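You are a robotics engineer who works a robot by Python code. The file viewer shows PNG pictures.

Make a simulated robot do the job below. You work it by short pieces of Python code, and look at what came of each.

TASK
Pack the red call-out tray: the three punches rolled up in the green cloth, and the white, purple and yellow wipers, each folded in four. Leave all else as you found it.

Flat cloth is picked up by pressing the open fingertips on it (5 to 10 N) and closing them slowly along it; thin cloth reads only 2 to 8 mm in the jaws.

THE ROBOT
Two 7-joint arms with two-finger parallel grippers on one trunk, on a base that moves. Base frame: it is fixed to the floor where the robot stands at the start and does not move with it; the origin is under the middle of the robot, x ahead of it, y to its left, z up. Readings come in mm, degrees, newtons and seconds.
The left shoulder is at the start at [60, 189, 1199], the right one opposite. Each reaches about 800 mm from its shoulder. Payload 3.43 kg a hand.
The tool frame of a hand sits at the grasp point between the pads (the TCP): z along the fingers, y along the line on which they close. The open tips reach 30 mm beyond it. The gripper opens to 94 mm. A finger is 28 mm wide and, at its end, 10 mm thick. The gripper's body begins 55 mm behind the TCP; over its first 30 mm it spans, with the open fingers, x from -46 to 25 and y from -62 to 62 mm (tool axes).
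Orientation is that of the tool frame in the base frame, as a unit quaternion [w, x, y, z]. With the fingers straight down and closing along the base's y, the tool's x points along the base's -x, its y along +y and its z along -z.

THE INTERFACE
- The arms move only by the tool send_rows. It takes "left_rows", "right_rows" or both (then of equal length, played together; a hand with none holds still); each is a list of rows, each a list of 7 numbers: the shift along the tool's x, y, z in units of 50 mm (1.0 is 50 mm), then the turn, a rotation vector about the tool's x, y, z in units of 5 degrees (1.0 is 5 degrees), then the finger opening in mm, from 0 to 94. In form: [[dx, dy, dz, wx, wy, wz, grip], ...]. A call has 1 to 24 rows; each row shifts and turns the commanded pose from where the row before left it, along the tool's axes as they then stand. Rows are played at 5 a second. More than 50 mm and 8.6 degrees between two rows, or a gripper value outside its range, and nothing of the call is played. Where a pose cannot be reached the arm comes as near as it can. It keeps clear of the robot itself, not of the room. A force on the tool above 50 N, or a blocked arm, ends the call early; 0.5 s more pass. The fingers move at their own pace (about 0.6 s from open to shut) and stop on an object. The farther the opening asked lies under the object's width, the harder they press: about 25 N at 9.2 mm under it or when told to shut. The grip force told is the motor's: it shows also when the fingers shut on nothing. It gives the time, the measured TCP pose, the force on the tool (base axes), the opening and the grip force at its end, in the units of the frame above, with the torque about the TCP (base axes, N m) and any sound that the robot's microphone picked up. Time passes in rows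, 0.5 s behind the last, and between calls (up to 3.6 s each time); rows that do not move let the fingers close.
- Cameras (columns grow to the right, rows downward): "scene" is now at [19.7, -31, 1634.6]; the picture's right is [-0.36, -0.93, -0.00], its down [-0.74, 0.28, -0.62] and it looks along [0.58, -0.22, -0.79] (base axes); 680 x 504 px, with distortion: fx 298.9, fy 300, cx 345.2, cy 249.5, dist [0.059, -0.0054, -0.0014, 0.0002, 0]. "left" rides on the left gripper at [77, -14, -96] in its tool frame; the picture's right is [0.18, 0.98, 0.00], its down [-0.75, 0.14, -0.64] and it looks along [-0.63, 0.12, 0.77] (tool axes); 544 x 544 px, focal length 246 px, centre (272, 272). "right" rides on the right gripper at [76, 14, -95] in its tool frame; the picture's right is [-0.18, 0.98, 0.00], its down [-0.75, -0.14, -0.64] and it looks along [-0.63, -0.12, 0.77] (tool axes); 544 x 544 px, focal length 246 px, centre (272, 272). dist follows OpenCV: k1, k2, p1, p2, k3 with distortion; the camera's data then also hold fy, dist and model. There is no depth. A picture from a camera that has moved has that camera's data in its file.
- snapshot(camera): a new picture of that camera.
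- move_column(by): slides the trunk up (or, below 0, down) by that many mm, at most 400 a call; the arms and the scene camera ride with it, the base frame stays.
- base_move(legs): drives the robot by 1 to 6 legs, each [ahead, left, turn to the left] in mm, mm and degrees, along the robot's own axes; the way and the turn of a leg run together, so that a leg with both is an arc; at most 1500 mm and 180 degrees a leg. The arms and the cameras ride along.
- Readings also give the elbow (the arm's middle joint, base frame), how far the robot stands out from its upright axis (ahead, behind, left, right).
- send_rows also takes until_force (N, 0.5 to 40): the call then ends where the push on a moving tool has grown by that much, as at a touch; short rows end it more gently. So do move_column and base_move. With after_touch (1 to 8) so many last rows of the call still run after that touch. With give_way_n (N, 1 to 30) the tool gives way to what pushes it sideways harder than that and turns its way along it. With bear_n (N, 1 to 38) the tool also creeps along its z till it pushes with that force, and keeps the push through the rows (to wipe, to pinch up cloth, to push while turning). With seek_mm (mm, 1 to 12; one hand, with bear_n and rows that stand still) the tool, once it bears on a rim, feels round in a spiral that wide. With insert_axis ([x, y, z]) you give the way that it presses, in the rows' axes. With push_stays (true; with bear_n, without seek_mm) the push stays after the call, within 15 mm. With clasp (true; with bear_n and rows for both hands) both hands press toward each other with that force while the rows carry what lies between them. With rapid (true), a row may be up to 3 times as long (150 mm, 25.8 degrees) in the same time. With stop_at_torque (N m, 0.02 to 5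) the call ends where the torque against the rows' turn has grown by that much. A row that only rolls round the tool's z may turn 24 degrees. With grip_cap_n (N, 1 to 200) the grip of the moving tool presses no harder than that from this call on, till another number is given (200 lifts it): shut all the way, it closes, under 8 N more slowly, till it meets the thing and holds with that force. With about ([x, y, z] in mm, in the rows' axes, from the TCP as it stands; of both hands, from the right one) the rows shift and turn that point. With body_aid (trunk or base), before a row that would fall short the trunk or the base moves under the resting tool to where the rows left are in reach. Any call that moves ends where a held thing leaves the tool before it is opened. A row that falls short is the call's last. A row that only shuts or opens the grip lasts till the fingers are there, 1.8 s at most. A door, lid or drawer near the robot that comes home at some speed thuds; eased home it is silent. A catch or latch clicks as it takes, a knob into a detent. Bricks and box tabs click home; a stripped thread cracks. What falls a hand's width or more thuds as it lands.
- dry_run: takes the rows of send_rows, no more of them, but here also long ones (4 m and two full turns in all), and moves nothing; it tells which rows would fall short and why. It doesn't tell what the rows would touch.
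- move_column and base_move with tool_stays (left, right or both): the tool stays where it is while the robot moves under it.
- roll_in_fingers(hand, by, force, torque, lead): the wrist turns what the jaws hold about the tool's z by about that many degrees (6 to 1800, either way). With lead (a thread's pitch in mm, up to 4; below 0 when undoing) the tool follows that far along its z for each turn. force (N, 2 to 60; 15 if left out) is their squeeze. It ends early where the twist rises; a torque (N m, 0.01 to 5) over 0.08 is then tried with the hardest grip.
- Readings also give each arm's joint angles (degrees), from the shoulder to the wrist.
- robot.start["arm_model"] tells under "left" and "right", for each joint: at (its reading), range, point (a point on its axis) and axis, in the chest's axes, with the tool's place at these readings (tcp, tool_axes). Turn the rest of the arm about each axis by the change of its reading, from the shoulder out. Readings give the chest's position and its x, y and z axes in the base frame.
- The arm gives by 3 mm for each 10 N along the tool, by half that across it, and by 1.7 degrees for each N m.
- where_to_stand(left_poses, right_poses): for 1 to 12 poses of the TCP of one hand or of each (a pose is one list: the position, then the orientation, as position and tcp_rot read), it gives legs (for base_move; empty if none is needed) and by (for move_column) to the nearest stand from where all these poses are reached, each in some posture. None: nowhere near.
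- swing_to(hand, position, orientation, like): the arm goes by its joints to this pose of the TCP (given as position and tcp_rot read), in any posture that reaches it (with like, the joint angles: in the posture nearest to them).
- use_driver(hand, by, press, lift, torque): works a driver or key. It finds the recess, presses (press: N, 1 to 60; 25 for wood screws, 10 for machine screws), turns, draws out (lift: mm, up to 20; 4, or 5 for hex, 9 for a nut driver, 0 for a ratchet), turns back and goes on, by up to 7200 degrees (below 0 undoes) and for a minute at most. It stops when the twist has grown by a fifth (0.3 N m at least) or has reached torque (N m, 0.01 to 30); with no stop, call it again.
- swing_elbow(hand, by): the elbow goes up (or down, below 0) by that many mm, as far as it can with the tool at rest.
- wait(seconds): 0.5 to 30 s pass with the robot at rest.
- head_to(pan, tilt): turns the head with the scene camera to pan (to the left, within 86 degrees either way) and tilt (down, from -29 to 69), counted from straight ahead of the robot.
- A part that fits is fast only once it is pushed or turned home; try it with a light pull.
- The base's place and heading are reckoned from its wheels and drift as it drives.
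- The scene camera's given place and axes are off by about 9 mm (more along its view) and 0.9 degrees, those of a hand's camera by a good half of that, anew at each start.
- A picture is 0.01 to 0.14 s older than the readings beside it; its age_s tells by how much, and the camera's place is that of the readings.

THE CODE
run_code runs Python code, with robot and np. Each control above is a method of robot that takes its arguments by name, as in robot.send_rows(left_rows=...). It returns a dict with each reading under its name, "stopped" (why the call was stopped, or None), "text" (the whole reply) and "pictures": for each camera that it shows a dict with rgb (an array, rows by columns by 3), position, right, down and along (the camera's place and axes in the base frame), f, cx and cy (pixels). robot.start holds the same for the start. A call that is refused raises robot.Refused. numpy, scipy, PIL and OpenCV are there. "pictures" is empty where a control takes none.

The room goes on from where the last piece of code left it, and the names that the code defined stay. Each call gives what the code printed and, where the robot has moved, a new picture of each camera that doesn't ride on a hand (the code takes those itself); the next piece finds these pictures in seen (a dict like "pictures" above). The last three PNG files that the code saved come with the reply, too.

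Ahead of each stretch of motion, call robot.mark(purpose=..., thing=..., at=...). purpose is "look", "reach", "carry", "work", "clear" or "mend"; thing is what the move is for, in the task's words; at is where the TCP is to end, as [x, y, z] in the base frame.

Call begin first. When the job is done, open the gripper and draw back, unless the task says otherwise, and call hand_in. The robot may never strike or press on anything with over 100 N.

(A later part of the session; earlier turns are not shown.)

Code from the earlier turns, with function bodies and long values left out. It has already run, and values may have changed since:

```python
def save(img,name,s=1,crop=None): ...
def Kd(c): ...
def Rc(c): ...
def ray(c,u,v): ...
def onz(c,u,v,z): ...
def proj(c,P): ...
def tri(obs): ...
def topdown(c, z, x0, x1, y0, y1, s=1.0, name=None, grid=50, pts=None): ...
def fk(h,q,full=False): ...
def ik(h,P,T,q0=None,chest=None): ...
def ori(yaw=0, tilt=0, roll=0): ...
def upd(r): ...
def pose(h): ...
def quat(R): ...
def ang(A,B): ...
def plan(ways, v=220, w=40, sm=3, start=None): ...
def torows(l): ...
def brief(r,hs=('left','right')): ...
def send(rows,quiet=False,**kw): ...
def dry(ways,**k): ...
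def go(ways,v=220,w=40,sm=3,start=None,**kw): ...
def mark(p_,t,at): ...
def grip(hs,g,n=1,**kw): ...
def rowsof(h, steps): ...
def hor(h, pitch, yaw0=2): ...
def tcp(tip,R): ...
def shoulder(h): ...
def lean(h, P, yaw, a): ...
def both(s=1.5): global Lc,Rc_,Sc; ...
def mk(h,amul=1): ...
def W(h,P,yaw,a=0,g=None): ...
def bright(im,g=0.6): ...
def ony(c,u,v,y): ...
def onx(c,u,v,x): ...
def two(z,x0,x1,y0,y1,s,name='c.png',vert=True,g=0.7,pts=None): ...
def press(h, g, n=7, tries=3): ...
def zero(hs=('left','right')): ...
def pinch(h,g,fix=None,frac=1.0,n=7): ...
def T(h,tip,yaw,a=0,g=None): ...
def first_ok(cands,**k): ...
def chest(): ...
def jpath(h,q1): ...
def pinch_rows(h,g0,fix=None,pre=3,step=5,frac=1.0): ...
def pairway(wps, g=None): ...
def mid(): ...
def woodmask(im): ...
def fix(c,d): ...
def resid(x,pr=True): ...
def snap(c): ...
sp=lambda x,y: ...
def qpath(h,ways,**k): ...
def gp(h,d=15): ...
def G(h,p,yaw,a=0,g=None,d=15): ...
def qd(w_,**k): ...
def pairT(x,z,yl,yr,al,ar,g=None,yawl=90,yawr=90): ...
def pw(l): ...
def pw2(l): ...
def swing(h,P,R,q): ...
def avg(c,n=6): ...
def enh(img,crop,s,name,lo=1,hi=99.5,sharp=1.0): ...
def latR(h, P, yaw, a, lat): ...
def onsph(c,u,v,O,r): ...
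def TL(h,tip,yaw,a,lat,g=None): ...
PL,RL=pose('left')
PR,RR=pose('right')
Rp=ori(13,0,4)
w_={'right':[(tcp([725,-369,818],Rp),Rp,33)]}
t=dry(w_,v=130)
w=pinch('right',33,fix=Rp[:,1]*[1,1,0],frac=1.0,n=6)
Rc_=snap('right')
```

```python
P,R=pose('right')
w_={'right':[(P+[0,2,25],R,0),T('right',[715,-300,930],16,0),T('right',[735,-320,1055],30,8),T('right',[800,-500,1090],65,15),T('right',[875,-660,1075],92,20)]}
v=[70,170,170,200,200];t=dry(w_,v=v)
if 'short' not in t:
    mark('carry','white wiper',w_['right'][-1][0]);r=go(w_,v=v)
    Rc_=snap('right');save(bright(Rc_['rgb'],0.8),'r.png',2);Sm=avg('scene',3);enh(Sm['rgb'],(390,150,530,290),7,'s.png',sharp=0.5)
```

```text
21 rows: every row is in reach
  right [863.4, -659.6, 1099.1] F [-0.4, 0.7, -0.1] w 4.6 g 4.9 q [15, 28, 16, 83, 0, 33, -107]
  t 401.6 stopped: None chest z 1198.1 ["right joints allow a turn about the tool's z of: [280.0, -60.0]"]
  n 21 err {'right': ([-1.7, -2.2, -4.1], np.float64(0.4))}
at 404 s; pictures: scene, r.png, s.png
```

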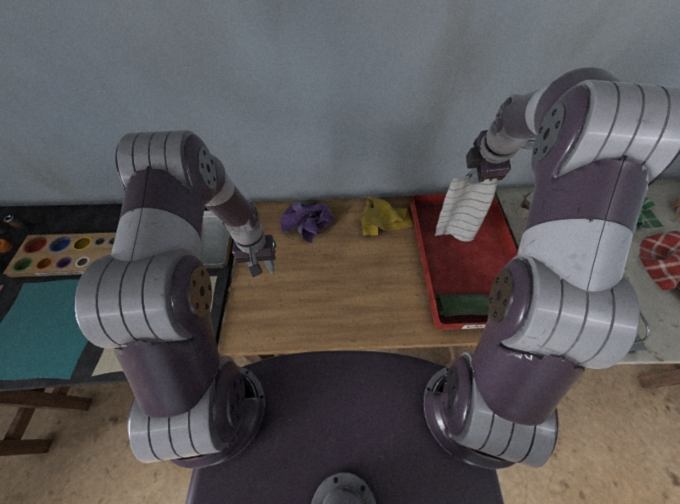

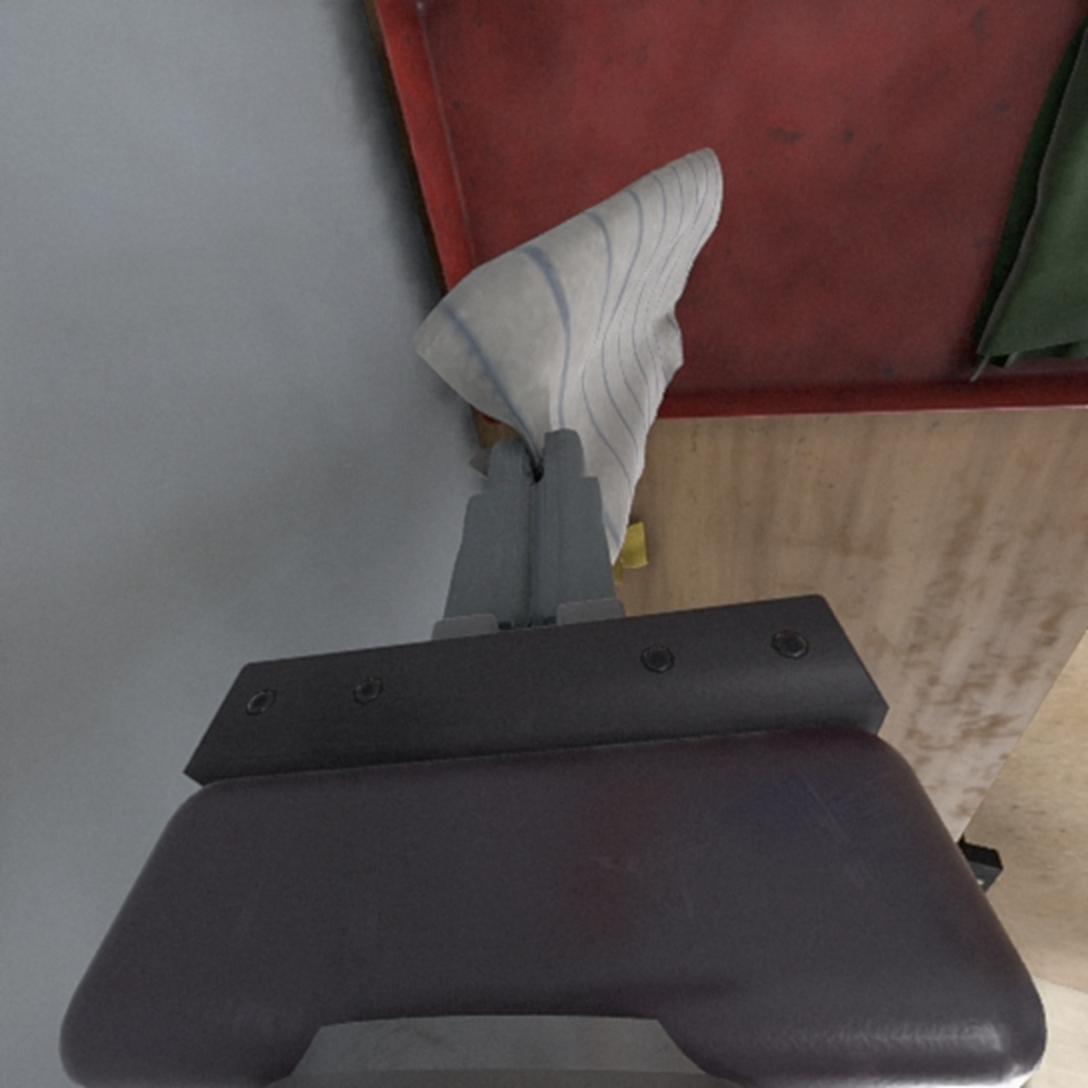

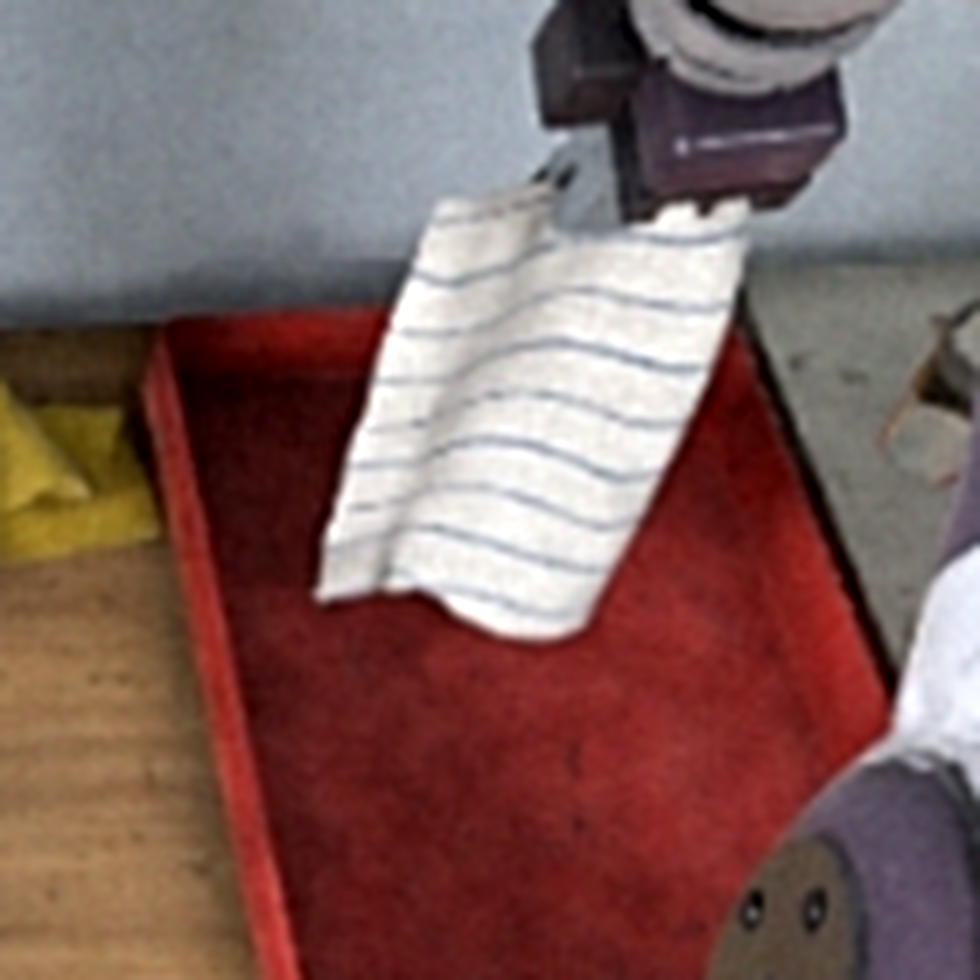

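```python
print(tri([(Rc_,355,75),(Sm,390+570/7,150+635/7)]),gp('right',30))
print(onz(Sm,390+318/7,150+598/7,845),onz(Sm,390+585/7,150+628/7,845))
w_={'right':[T('right',[880,-658,1030],92,20),T('right',[905,-658,1000],92,21),T('right',[1025,-655,897],92,33)]}
t=dry(w_,v=120)
if 'short' not in t:
    mark('work','white wiper',w_['right'][-1][0]);r=go(w_,v=120)
    Rc_=snap('right');save(bright(Rc_['rgb'],0.8),'r.png',2);Sm=avg('scene',3)
    topdown(dict(Sm,rgb=bright(Sm['rgb'],0.7)),786,820,1060,-800,-560,3.5,'c.png',grid=20)
    topdown(dict(Rc_,rgb=bright(Rc_['rgb'],0.7)),786,820,1060,-800,-560,3.5,'d.png',grid=20)
```

```text
(array([ 848.8, -738.7,  830.9]), [1.3, 1.3]) [ 873.22044684 -662.12746604 1070.86578779]
[ 859.66037624 -625.50005906  845.        ] [ 842.24824618 -739.85174197  845.        ]
12 rows: every row is in reach
  right [1009.5, -651.5, 922.4] F [-0.7, 0.7, -0.4] w 4.6 g 4.6 q [11, 71, 11, 47, 0, 18, -103]
  t 406.6 stopped: None chest z 1198.0 ["right joints allow a turn about the tool's z of: [270.0, -70.0]"]
  n 12 err {'right': ([0.5, 0.4, 0.2], np.float64(0.2))}
at 407 s; pictures: scene, r.png, c.png, d.png
```

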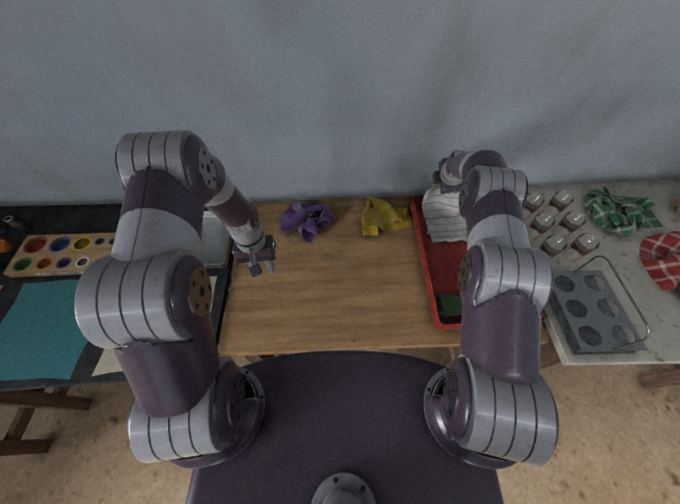

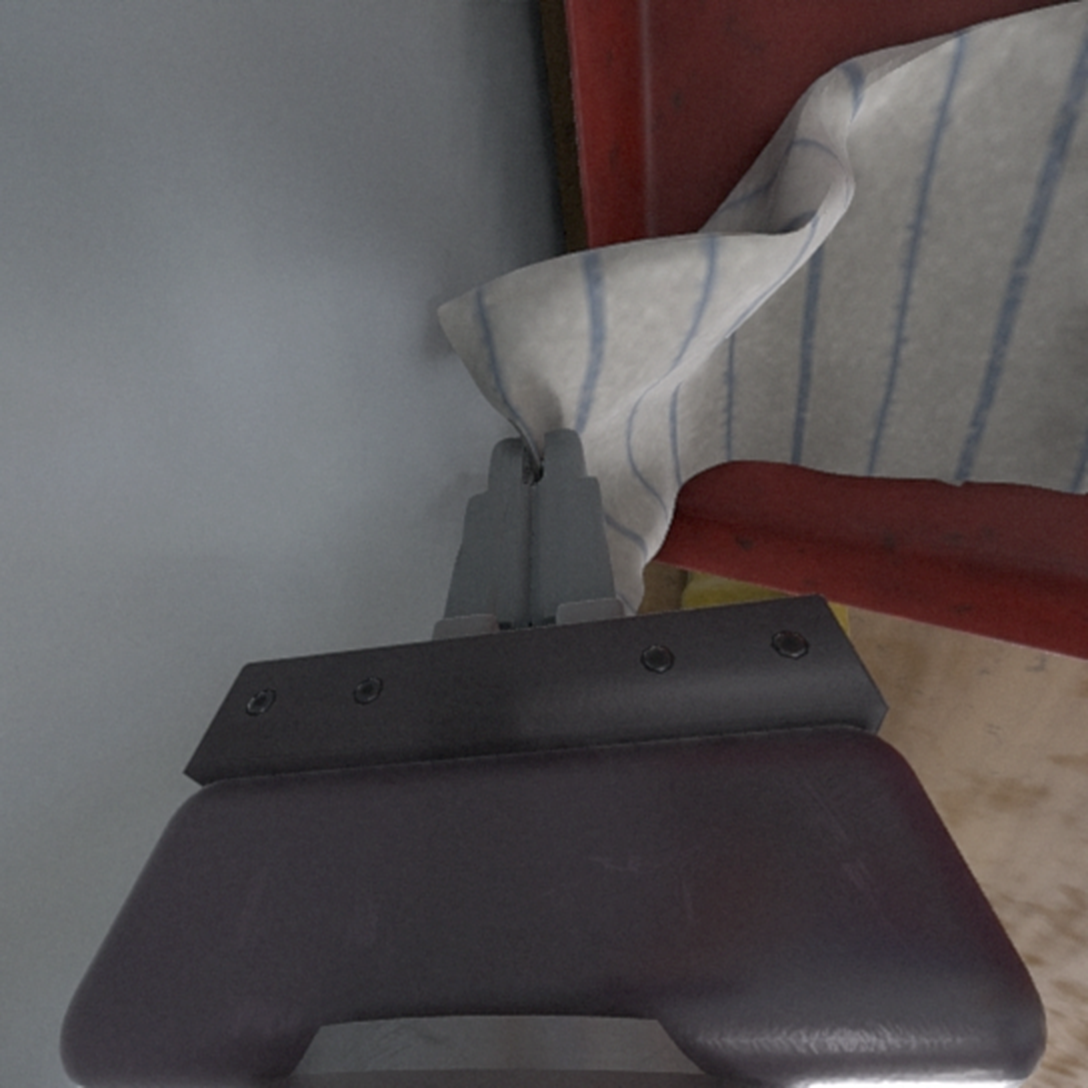

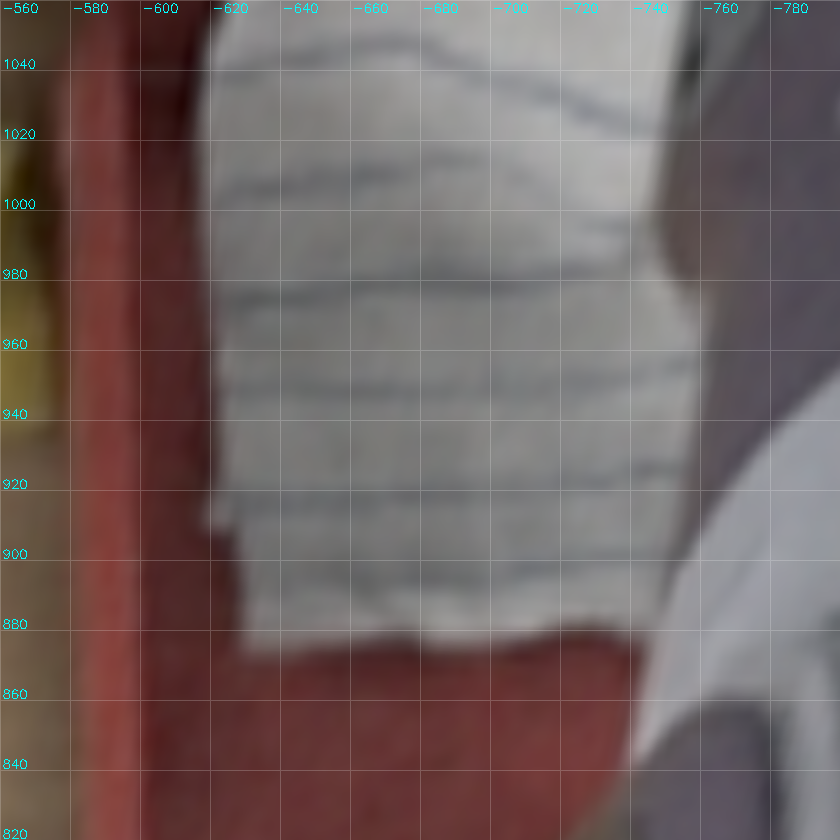

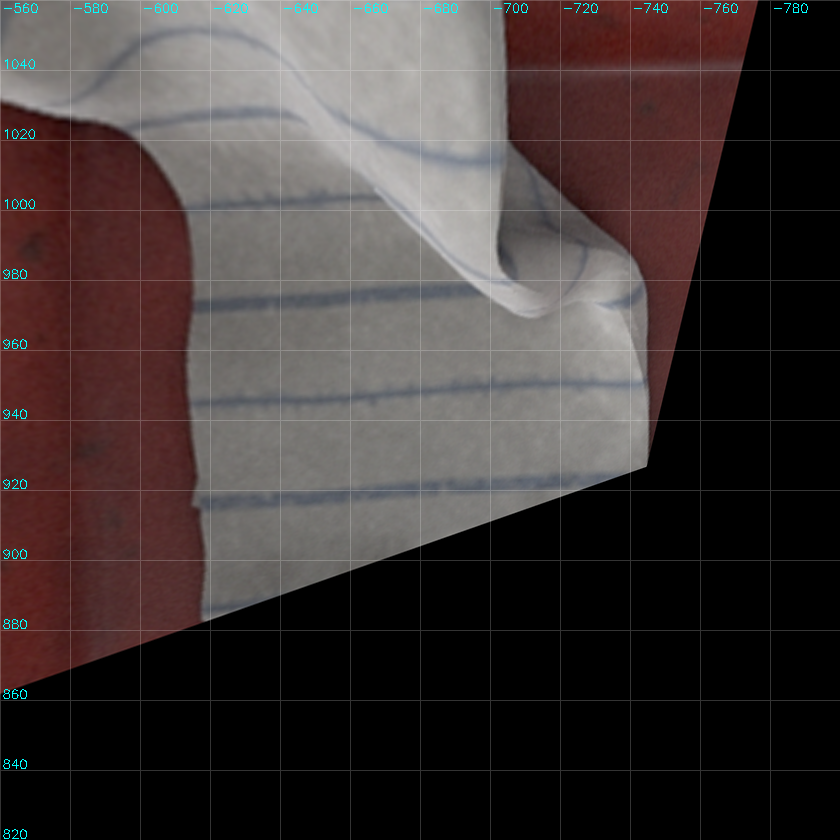

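```python
Sm=avg('scene',10);enh(Sm['rgb'],(415,215,475,255),16,'s.png',sharp=0.8)
Rm=avg('right',4);enh(Rm['rgb'],(420,190,544,290),8,'r.png',sharp=0.5)
```

```text
at 407 s; pictures: s.png, r.png
```

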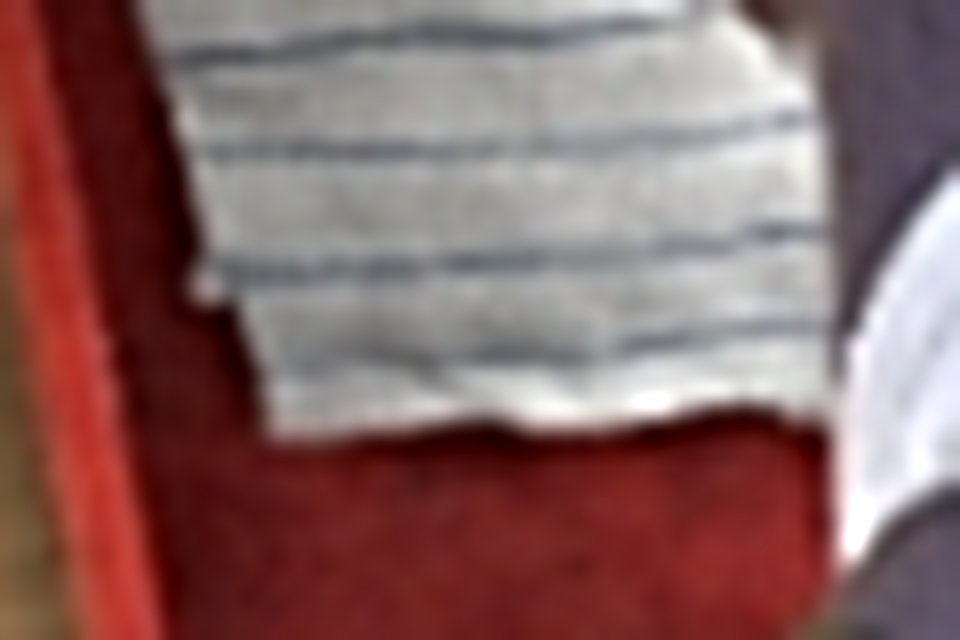

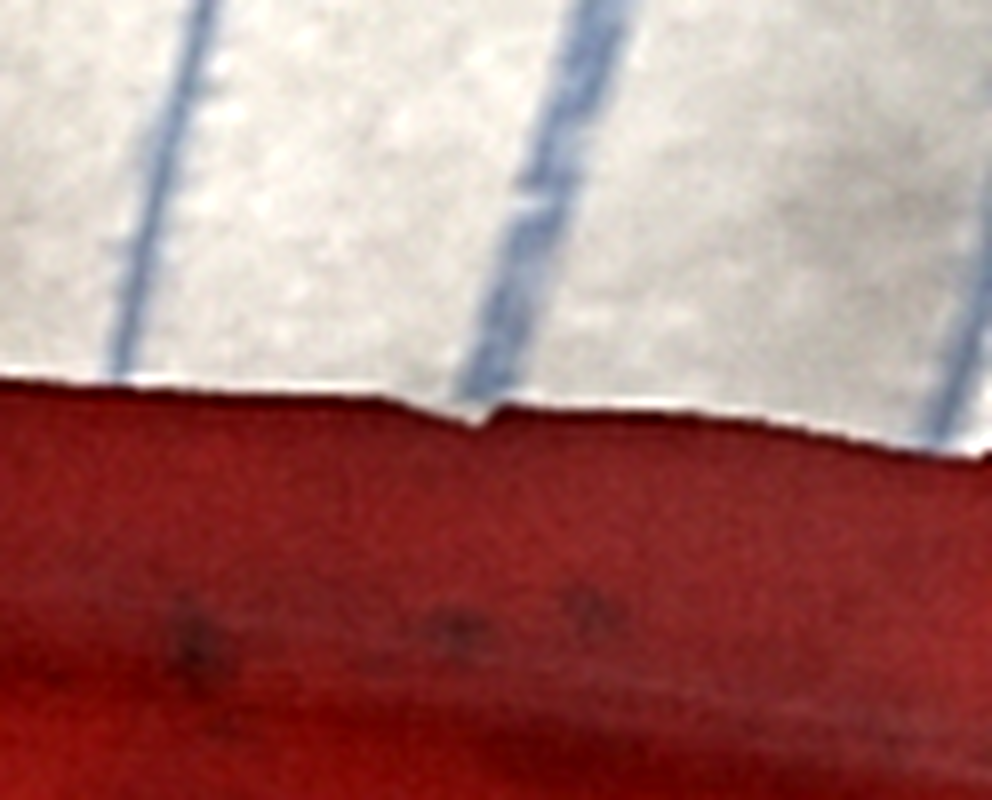

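```python
w_={'right':[T('right',[945,-658,1000],92,24),T('right',[880,-660,1060],92,18),T('right',[775,-665,1052],92,10)]}
t=dry(w_,v=160)
if 'short' not in t:
    mark('mend','white wiper',w_['right'][-1][0]);r=go(w_,v=160)
    Rc_=snap('right');save(bright(Rc_['rgb'],0.8),'r.png',2);Sm=avg('scene',5);enh(Sm['rgb'],(410,180,530,300),8,'s.png',sharp=0.5)
```

```text
12 rows: every row is in reach
  right [769.4, -663.3, 1080.8] F [-0.2, 0.0, -0.4] w 4.4 g 4.5 q [18, 18, 22, 96, 0, 34, -111]
  t 409.4 stopped: None chest z 1198.0 ["right joints allow a turn about the tool's z of: [280.0, -60.0]"]
  n 12 err {'right': ([-0.7, 0.0, -0.7], np.float64(0.6))}
at 411 s; pictures: scene, r.png, s.png
```

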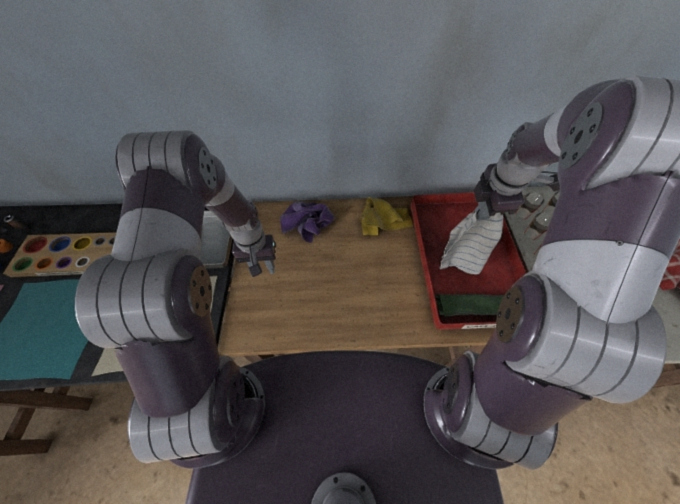

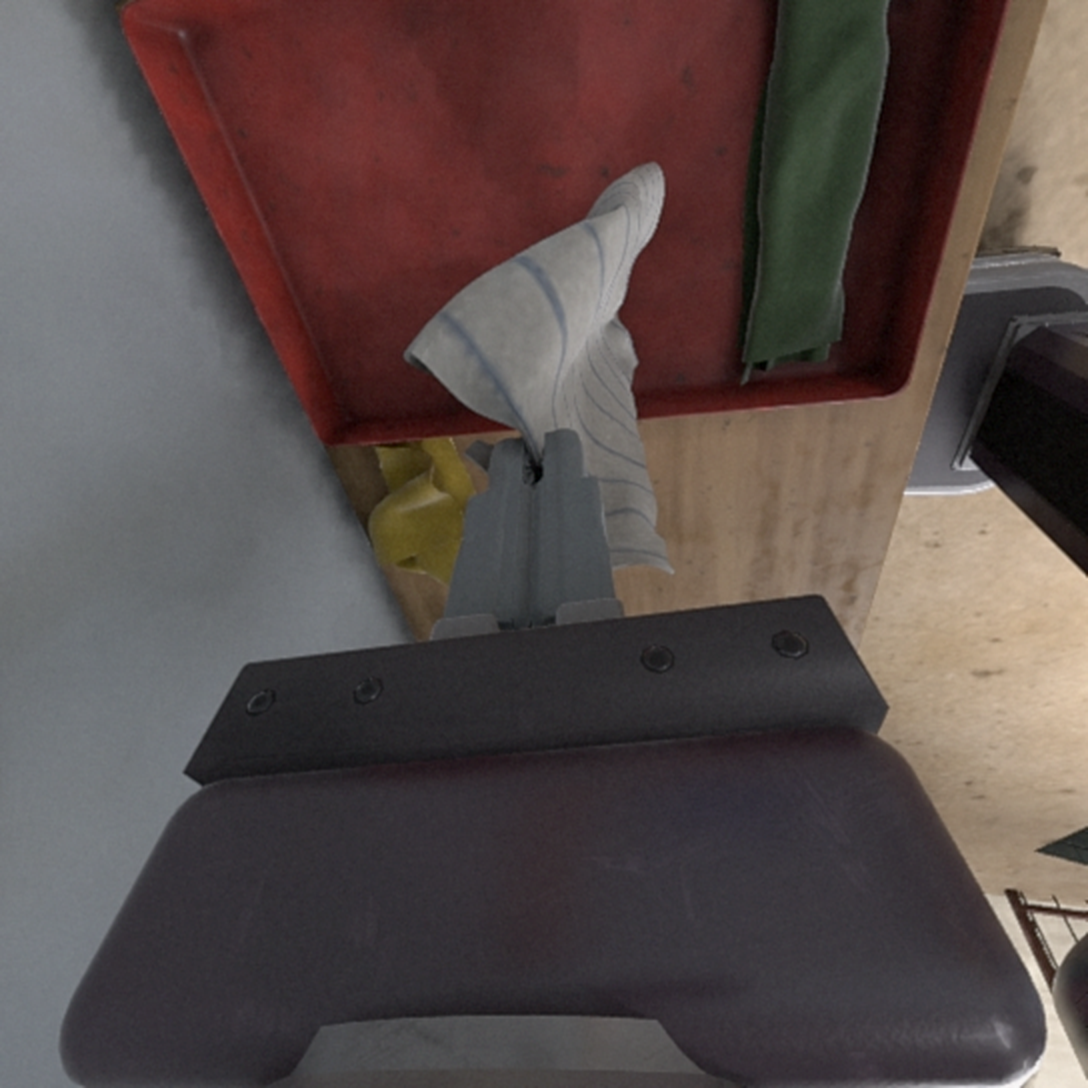

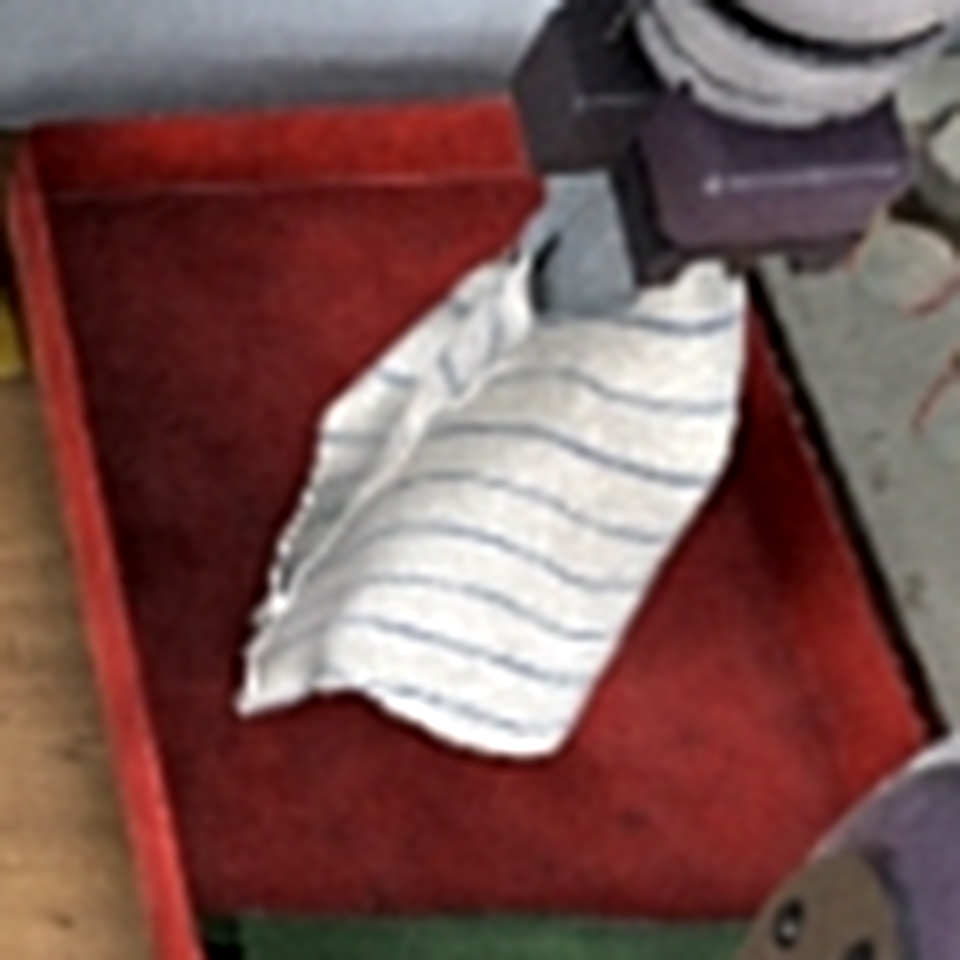

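```python
w_={'right':[T('right',[790,-662,1026],92,12),T('right',[905,-660,1004],92,21),T('right',[960,-660,965],92,26),T('right',[1028,-662,897],92,33)]}
t=dry(w_,v=140)
if 'short' not in t:
    mark('work','white wiper',w_['right'][-1][0]);r=go(w_,v=140)
    Rc_=snap('right');save(bright(Rc_['rgb'],0.8),'r.png',2);Sm=avg('scene',6)
    topdown(dict(Sm,rgb=bright(Sm['rgb'],0.7)),786,820,1060,-800,-560,3.5,'c.png',grid=20)
    topdown(dict(Rc_,rgb=bright(Rc_['rgb'],0.7)),786,820,1060,-800,-560,3.5,'d.png',grid=20)
```

```text
13 rows: every row is in reach
  right [1012.5, -658.7, 921.5] F [-0.8, 0.7, -0.2] w 4.4 g 4.4 q [11, 72, 11, 44, 0, 20, -104]
  t 414.2 stopped: None chest z 1198.2 ["right joints allow a turn about the tool's z of: [270.0, -70.0]"]
  n 13 err {'right': ([0.5, 0.0, -0.7], np.float64(0.7))}
at 414 s; pictures: scene, r.png, c.png, d.png
```

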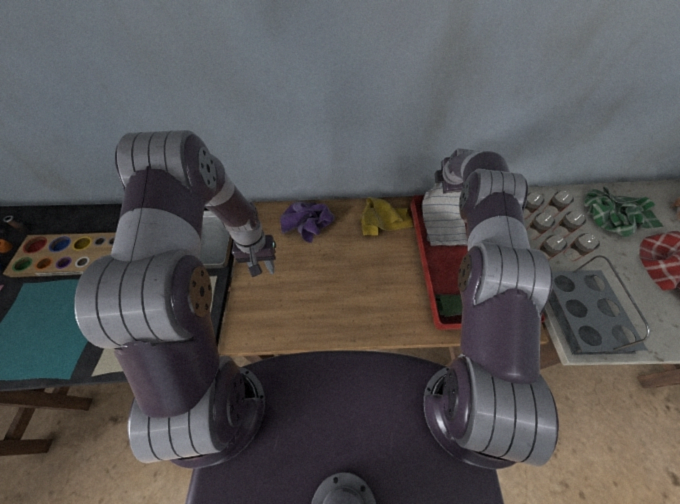

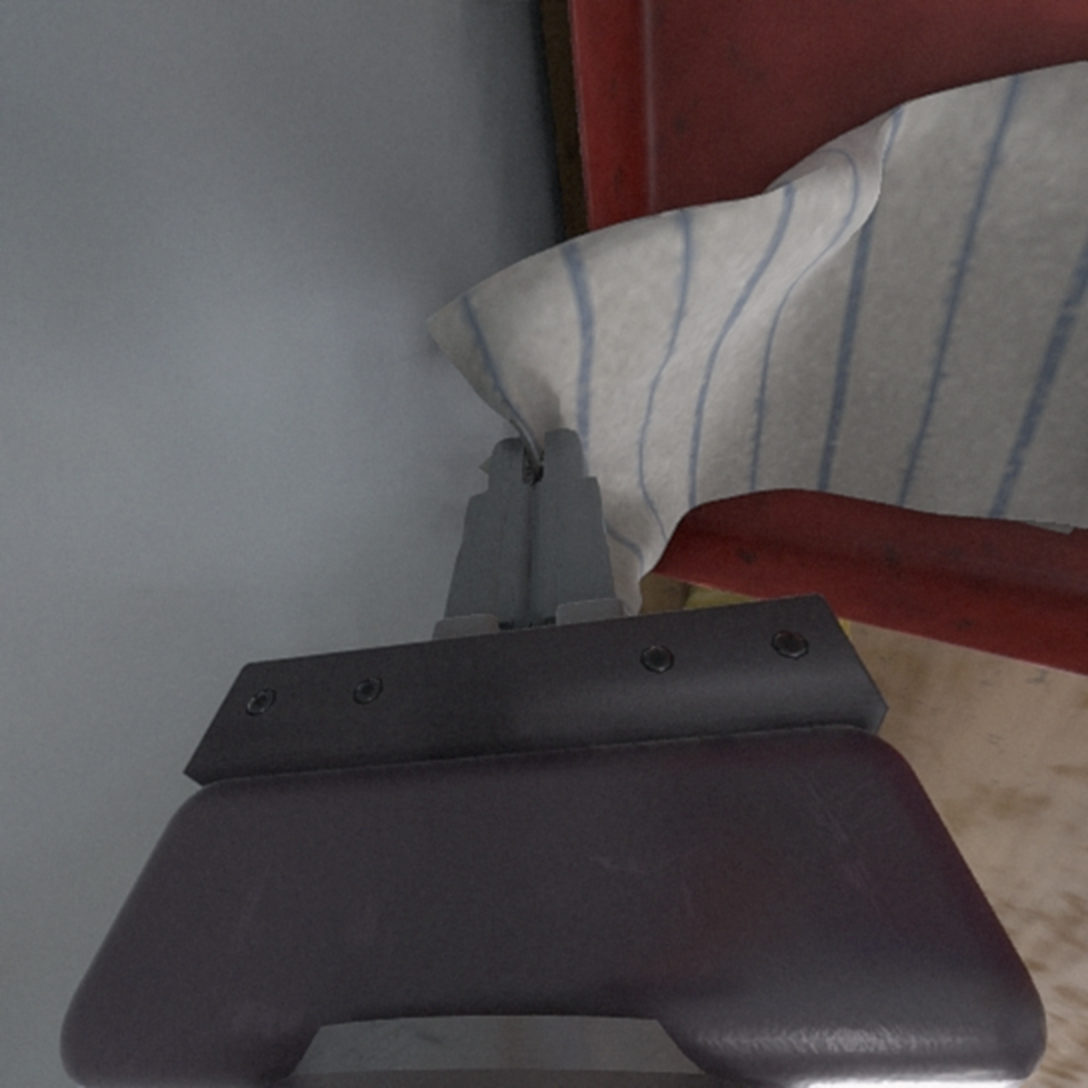

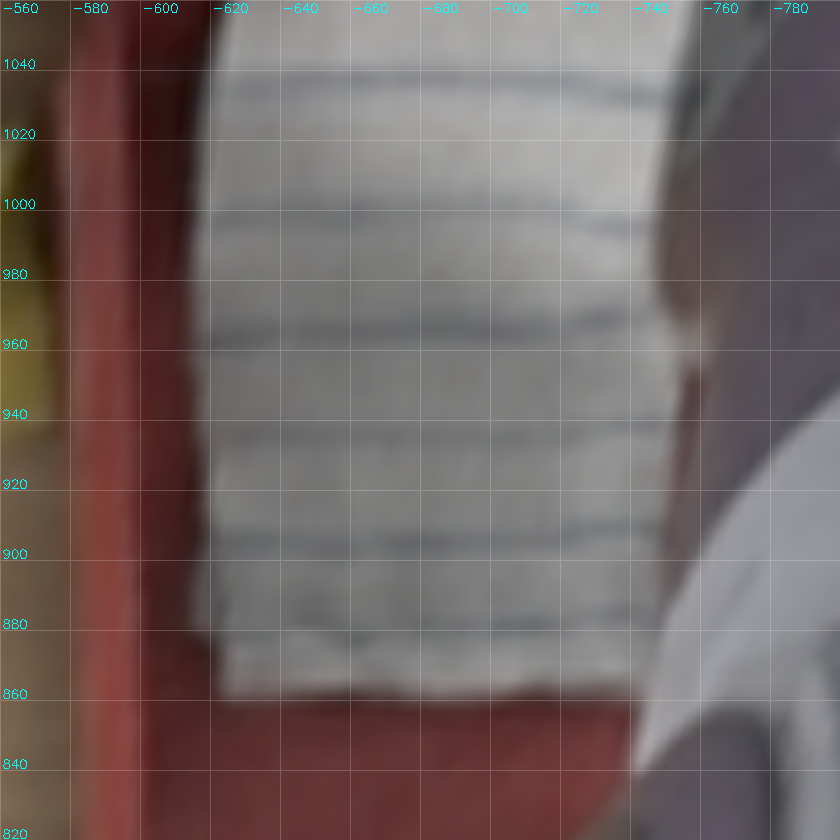

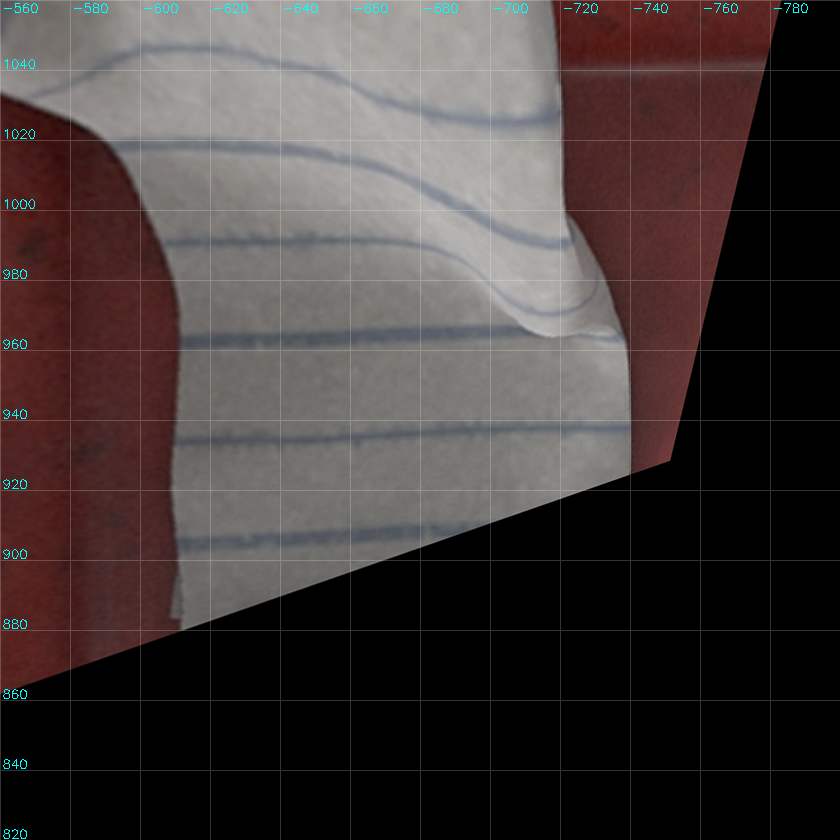

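```python
w_={'right':[T('right',[985,-668,888],92,28),T('right',[925,-674,848],92,22),T('right',[886,-676,806],92,18)]}
t=dry(w_,v=100)
if 'short' not in t:
    mark('work','white wiper',w_['right'][-1][0]);r=go(w_,v=100)
    Rc_=snap('right');save(bright(Rc_['rgb'],0.8),'r.png',2);Sm=avg('scene',6);enh(Sm['rgb'],(405,185,505,275),9,'s.png',sharp=0.5)
    topdown(dict(Rc_,rgb=bright(Rc_['rgb'],0.7)),790,820,1060,-800,-560,3.5,'d.png',grid=20,pts=[gp('right',30)])
```

```text
11 rows: every row is in reach
  right [876.8, -674.2, 833.3] F [0.1, 0.0, -0.5] w 4.4 g 4.6 q [16, 63, 24, 62, -1, 12, -108]
  t 417.0 stopped: None chest z 1198.1 ["right joints allow a turn about the tool's z of: [280.0, -60.0]"]
  n 11 err {'right': ([-0.3, -0.8, -1.2], np.float64(0.3))}
at 417 s; pictures: scene, r.png, s.png, d.png
```

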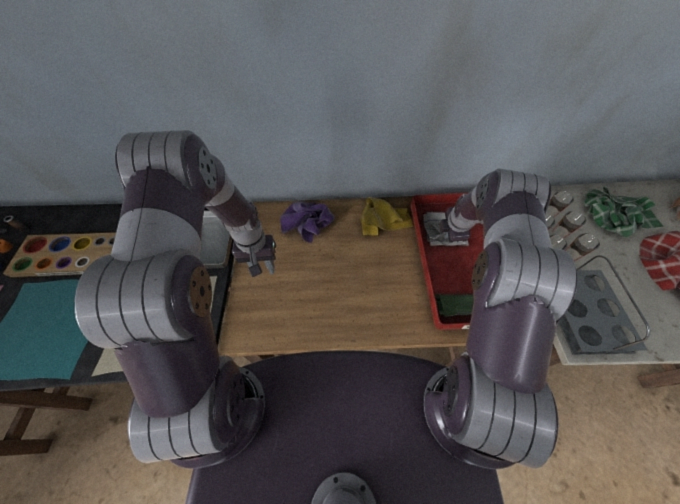

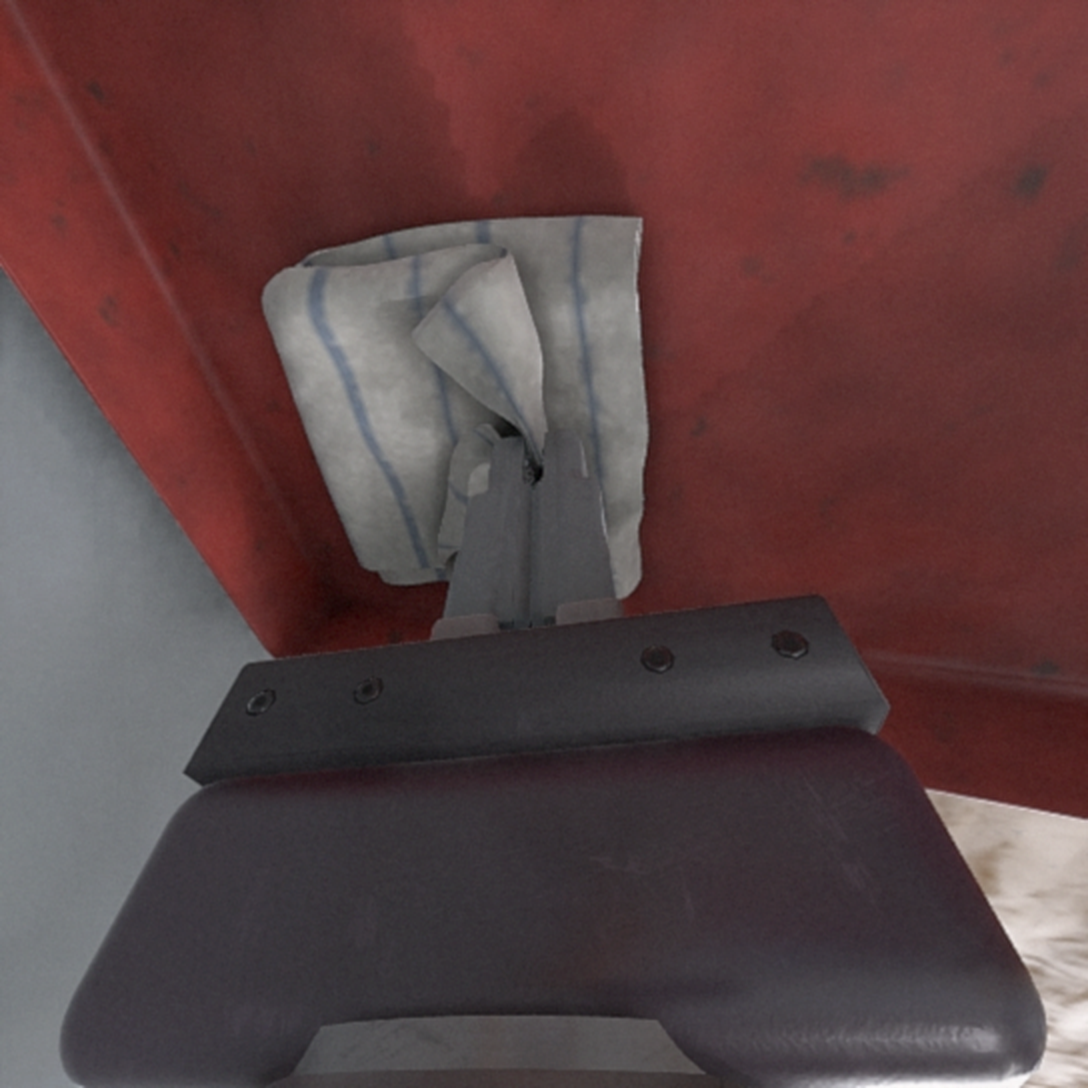

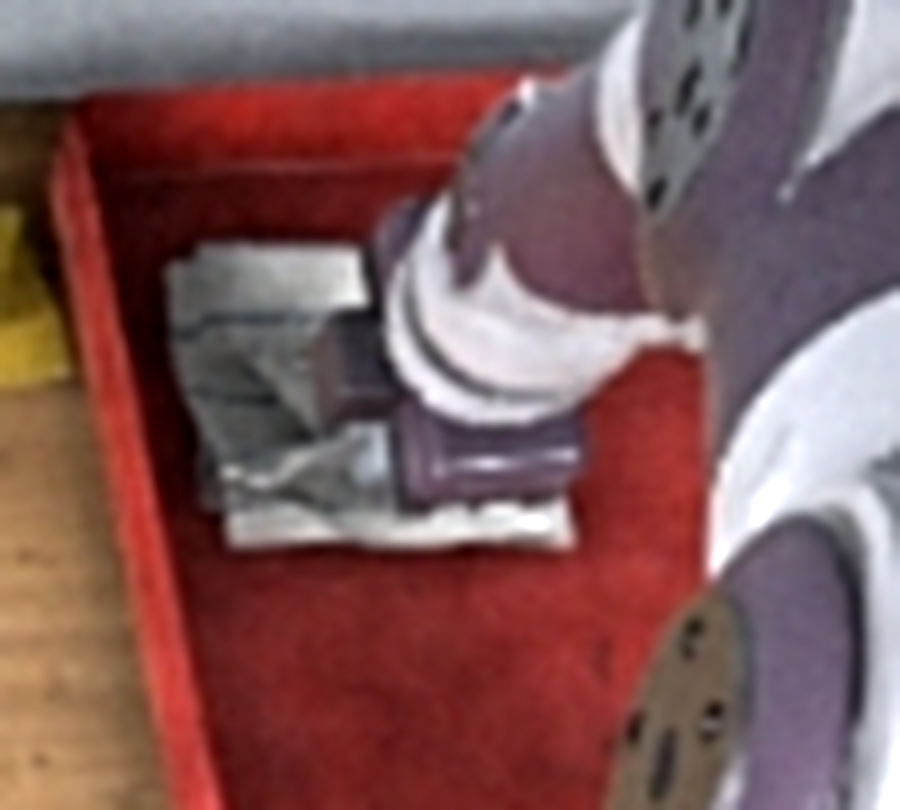

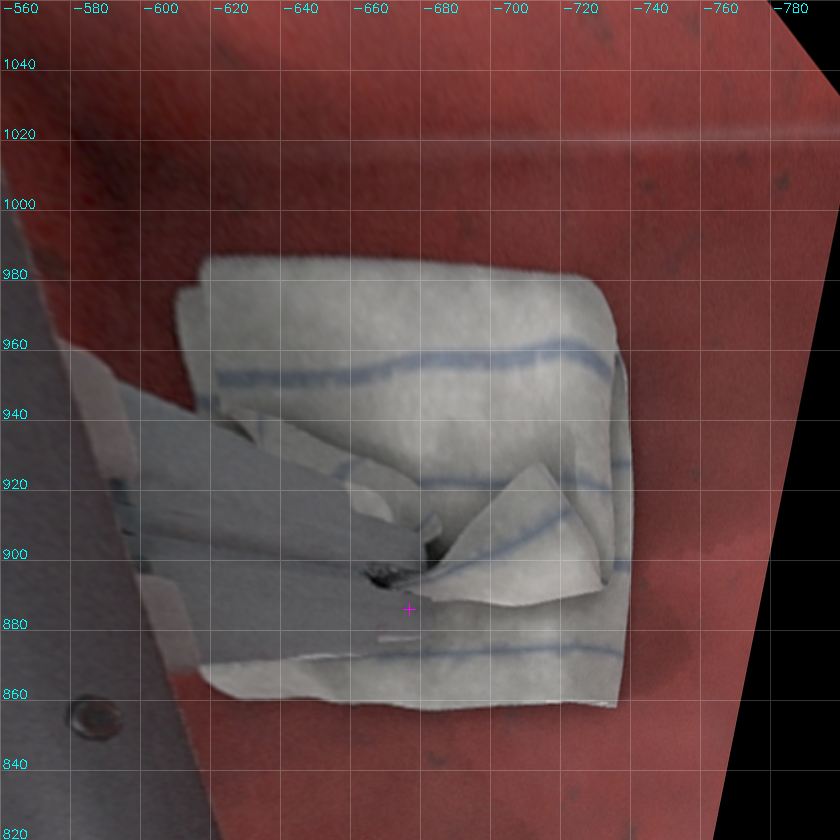

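```python
P,R=pose('right')
mark('clear','white wiper',P+[0,0,8])
r=go({'right':[(P+[2,0,7],R,56)]},v=20,sm=1)
Rc_=snap('right');save(bright(Rc_['rgb'],0.8),'r.png',4,crop=(110,80,360,320));Sm=avg('scene',4);enh(Sm['rgb'],(405,185,505,275),9,'s.png',sharp=0.5)
```

```text
right [879.4, -673.7, 840.8] F [0.3, 0.0, -0.3] w 55.4 g 0.1 q [16, 62, 24, 63, -1, 13, -107]
  t 417.8 stopped: None chest z 1198.1 ["right joints allow a turn about the tool's z of: [280.0, -60.0]"]
  n 2 err {'right': ([0.6, 0.5, 0.5], np.float64(0.0))}
at 418 s; pictures: scene, r.png, s.png
```

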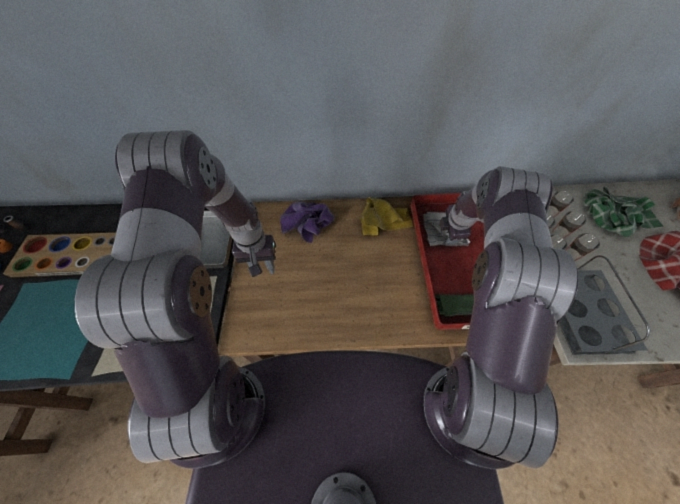

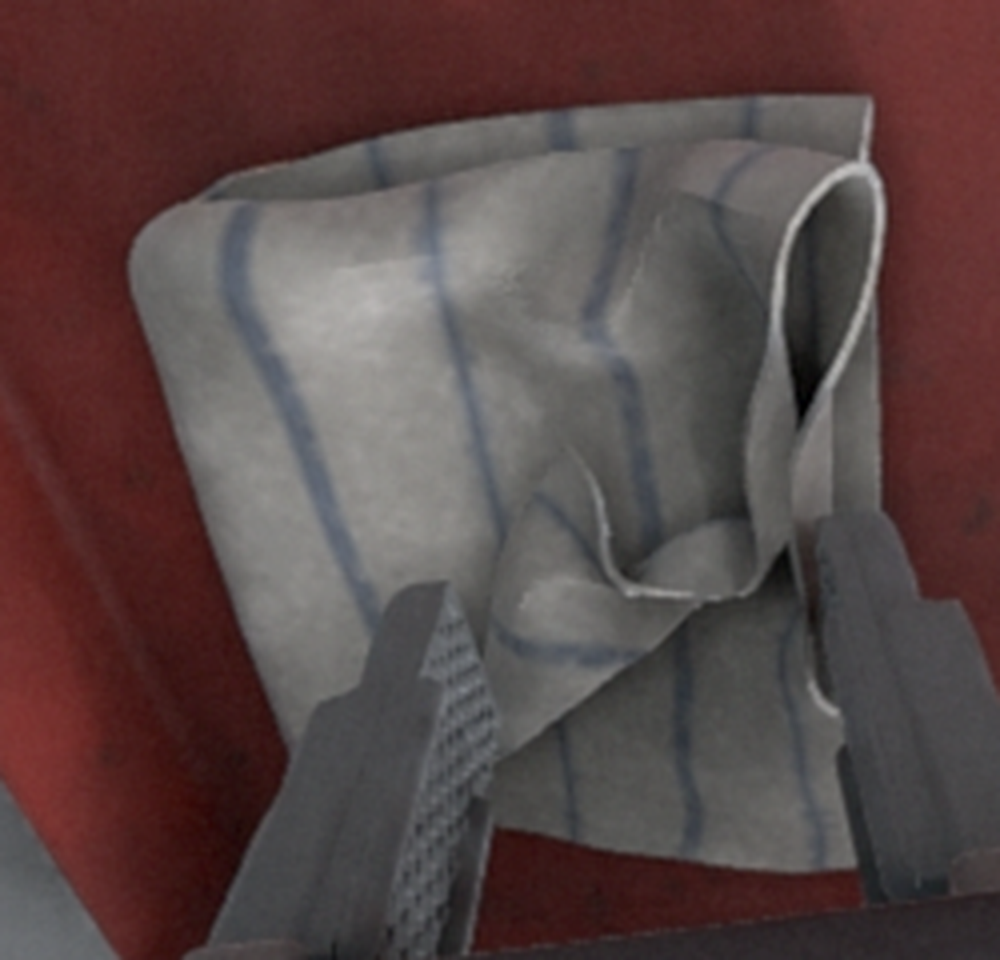

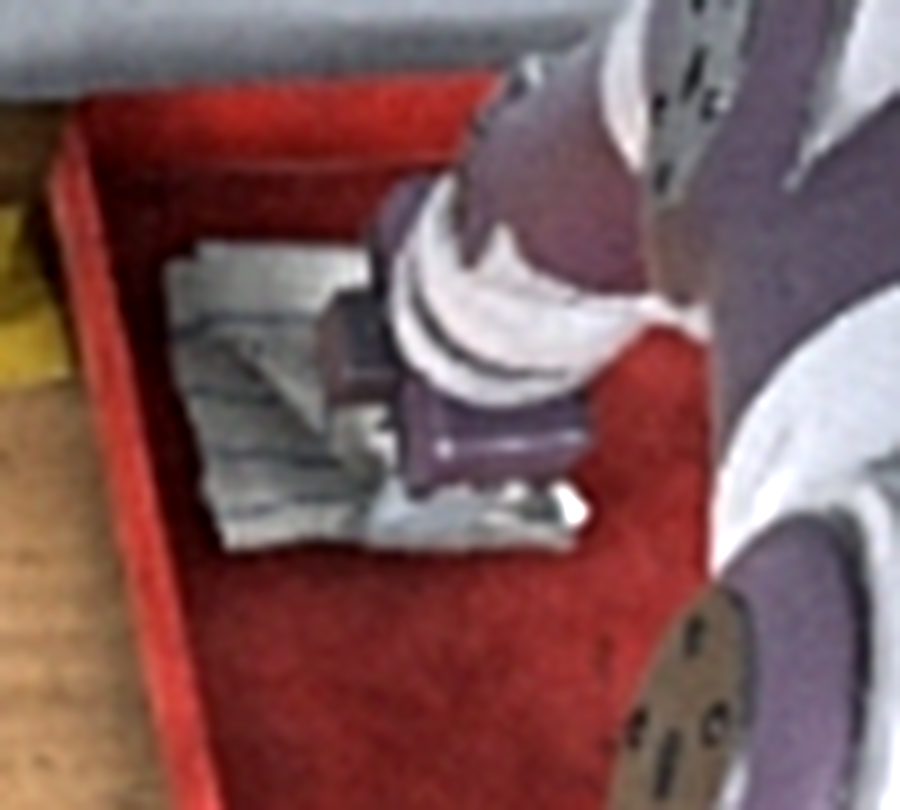

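```python
R0=Rc_
P,R=pose('right')
w_={'right':[(P+[-6,0,25],R,56),(P+[-4,-5,55],R,50),T('right',[905,-715,872],92,16,0)]}
t=dry(w_,v=110)
if 'short' not in t:
    r=go(w_,v=110)
    Rc_=snap('right');save(bright(Rc_['rgb'],0.8),'r.png',2);Sm=avg('scene',6);enh(Sm['rgb'],(405,185,505,275),9,'s.png',sharp=0.5)
    topdown(dict(Rc_,rgb=bright(Rc_['rgb'],0.7)),795,820,1060,-800,-560,3.5,'d.png',grid=20,pts=[gp('right',30)])
```

```text
7 rows: every row is in reach
  right [896.7, -712.6, 901.2] F [-0.3, 0.5, -0.1] w 0.0 g 17.2 q [19, 59, 19, 60, 1, 25, -112]
  t 420.3 stopped: None chest z 1198.1 ["right joints allow a turn about the tool's z of: [280.0, -60.0]"]
  n 7 err {'right': ([-0.5, -0.3, 0.4], np.float64(0.5))}
at 420 s; pictures: scene, r.png, s.png, d.png
```

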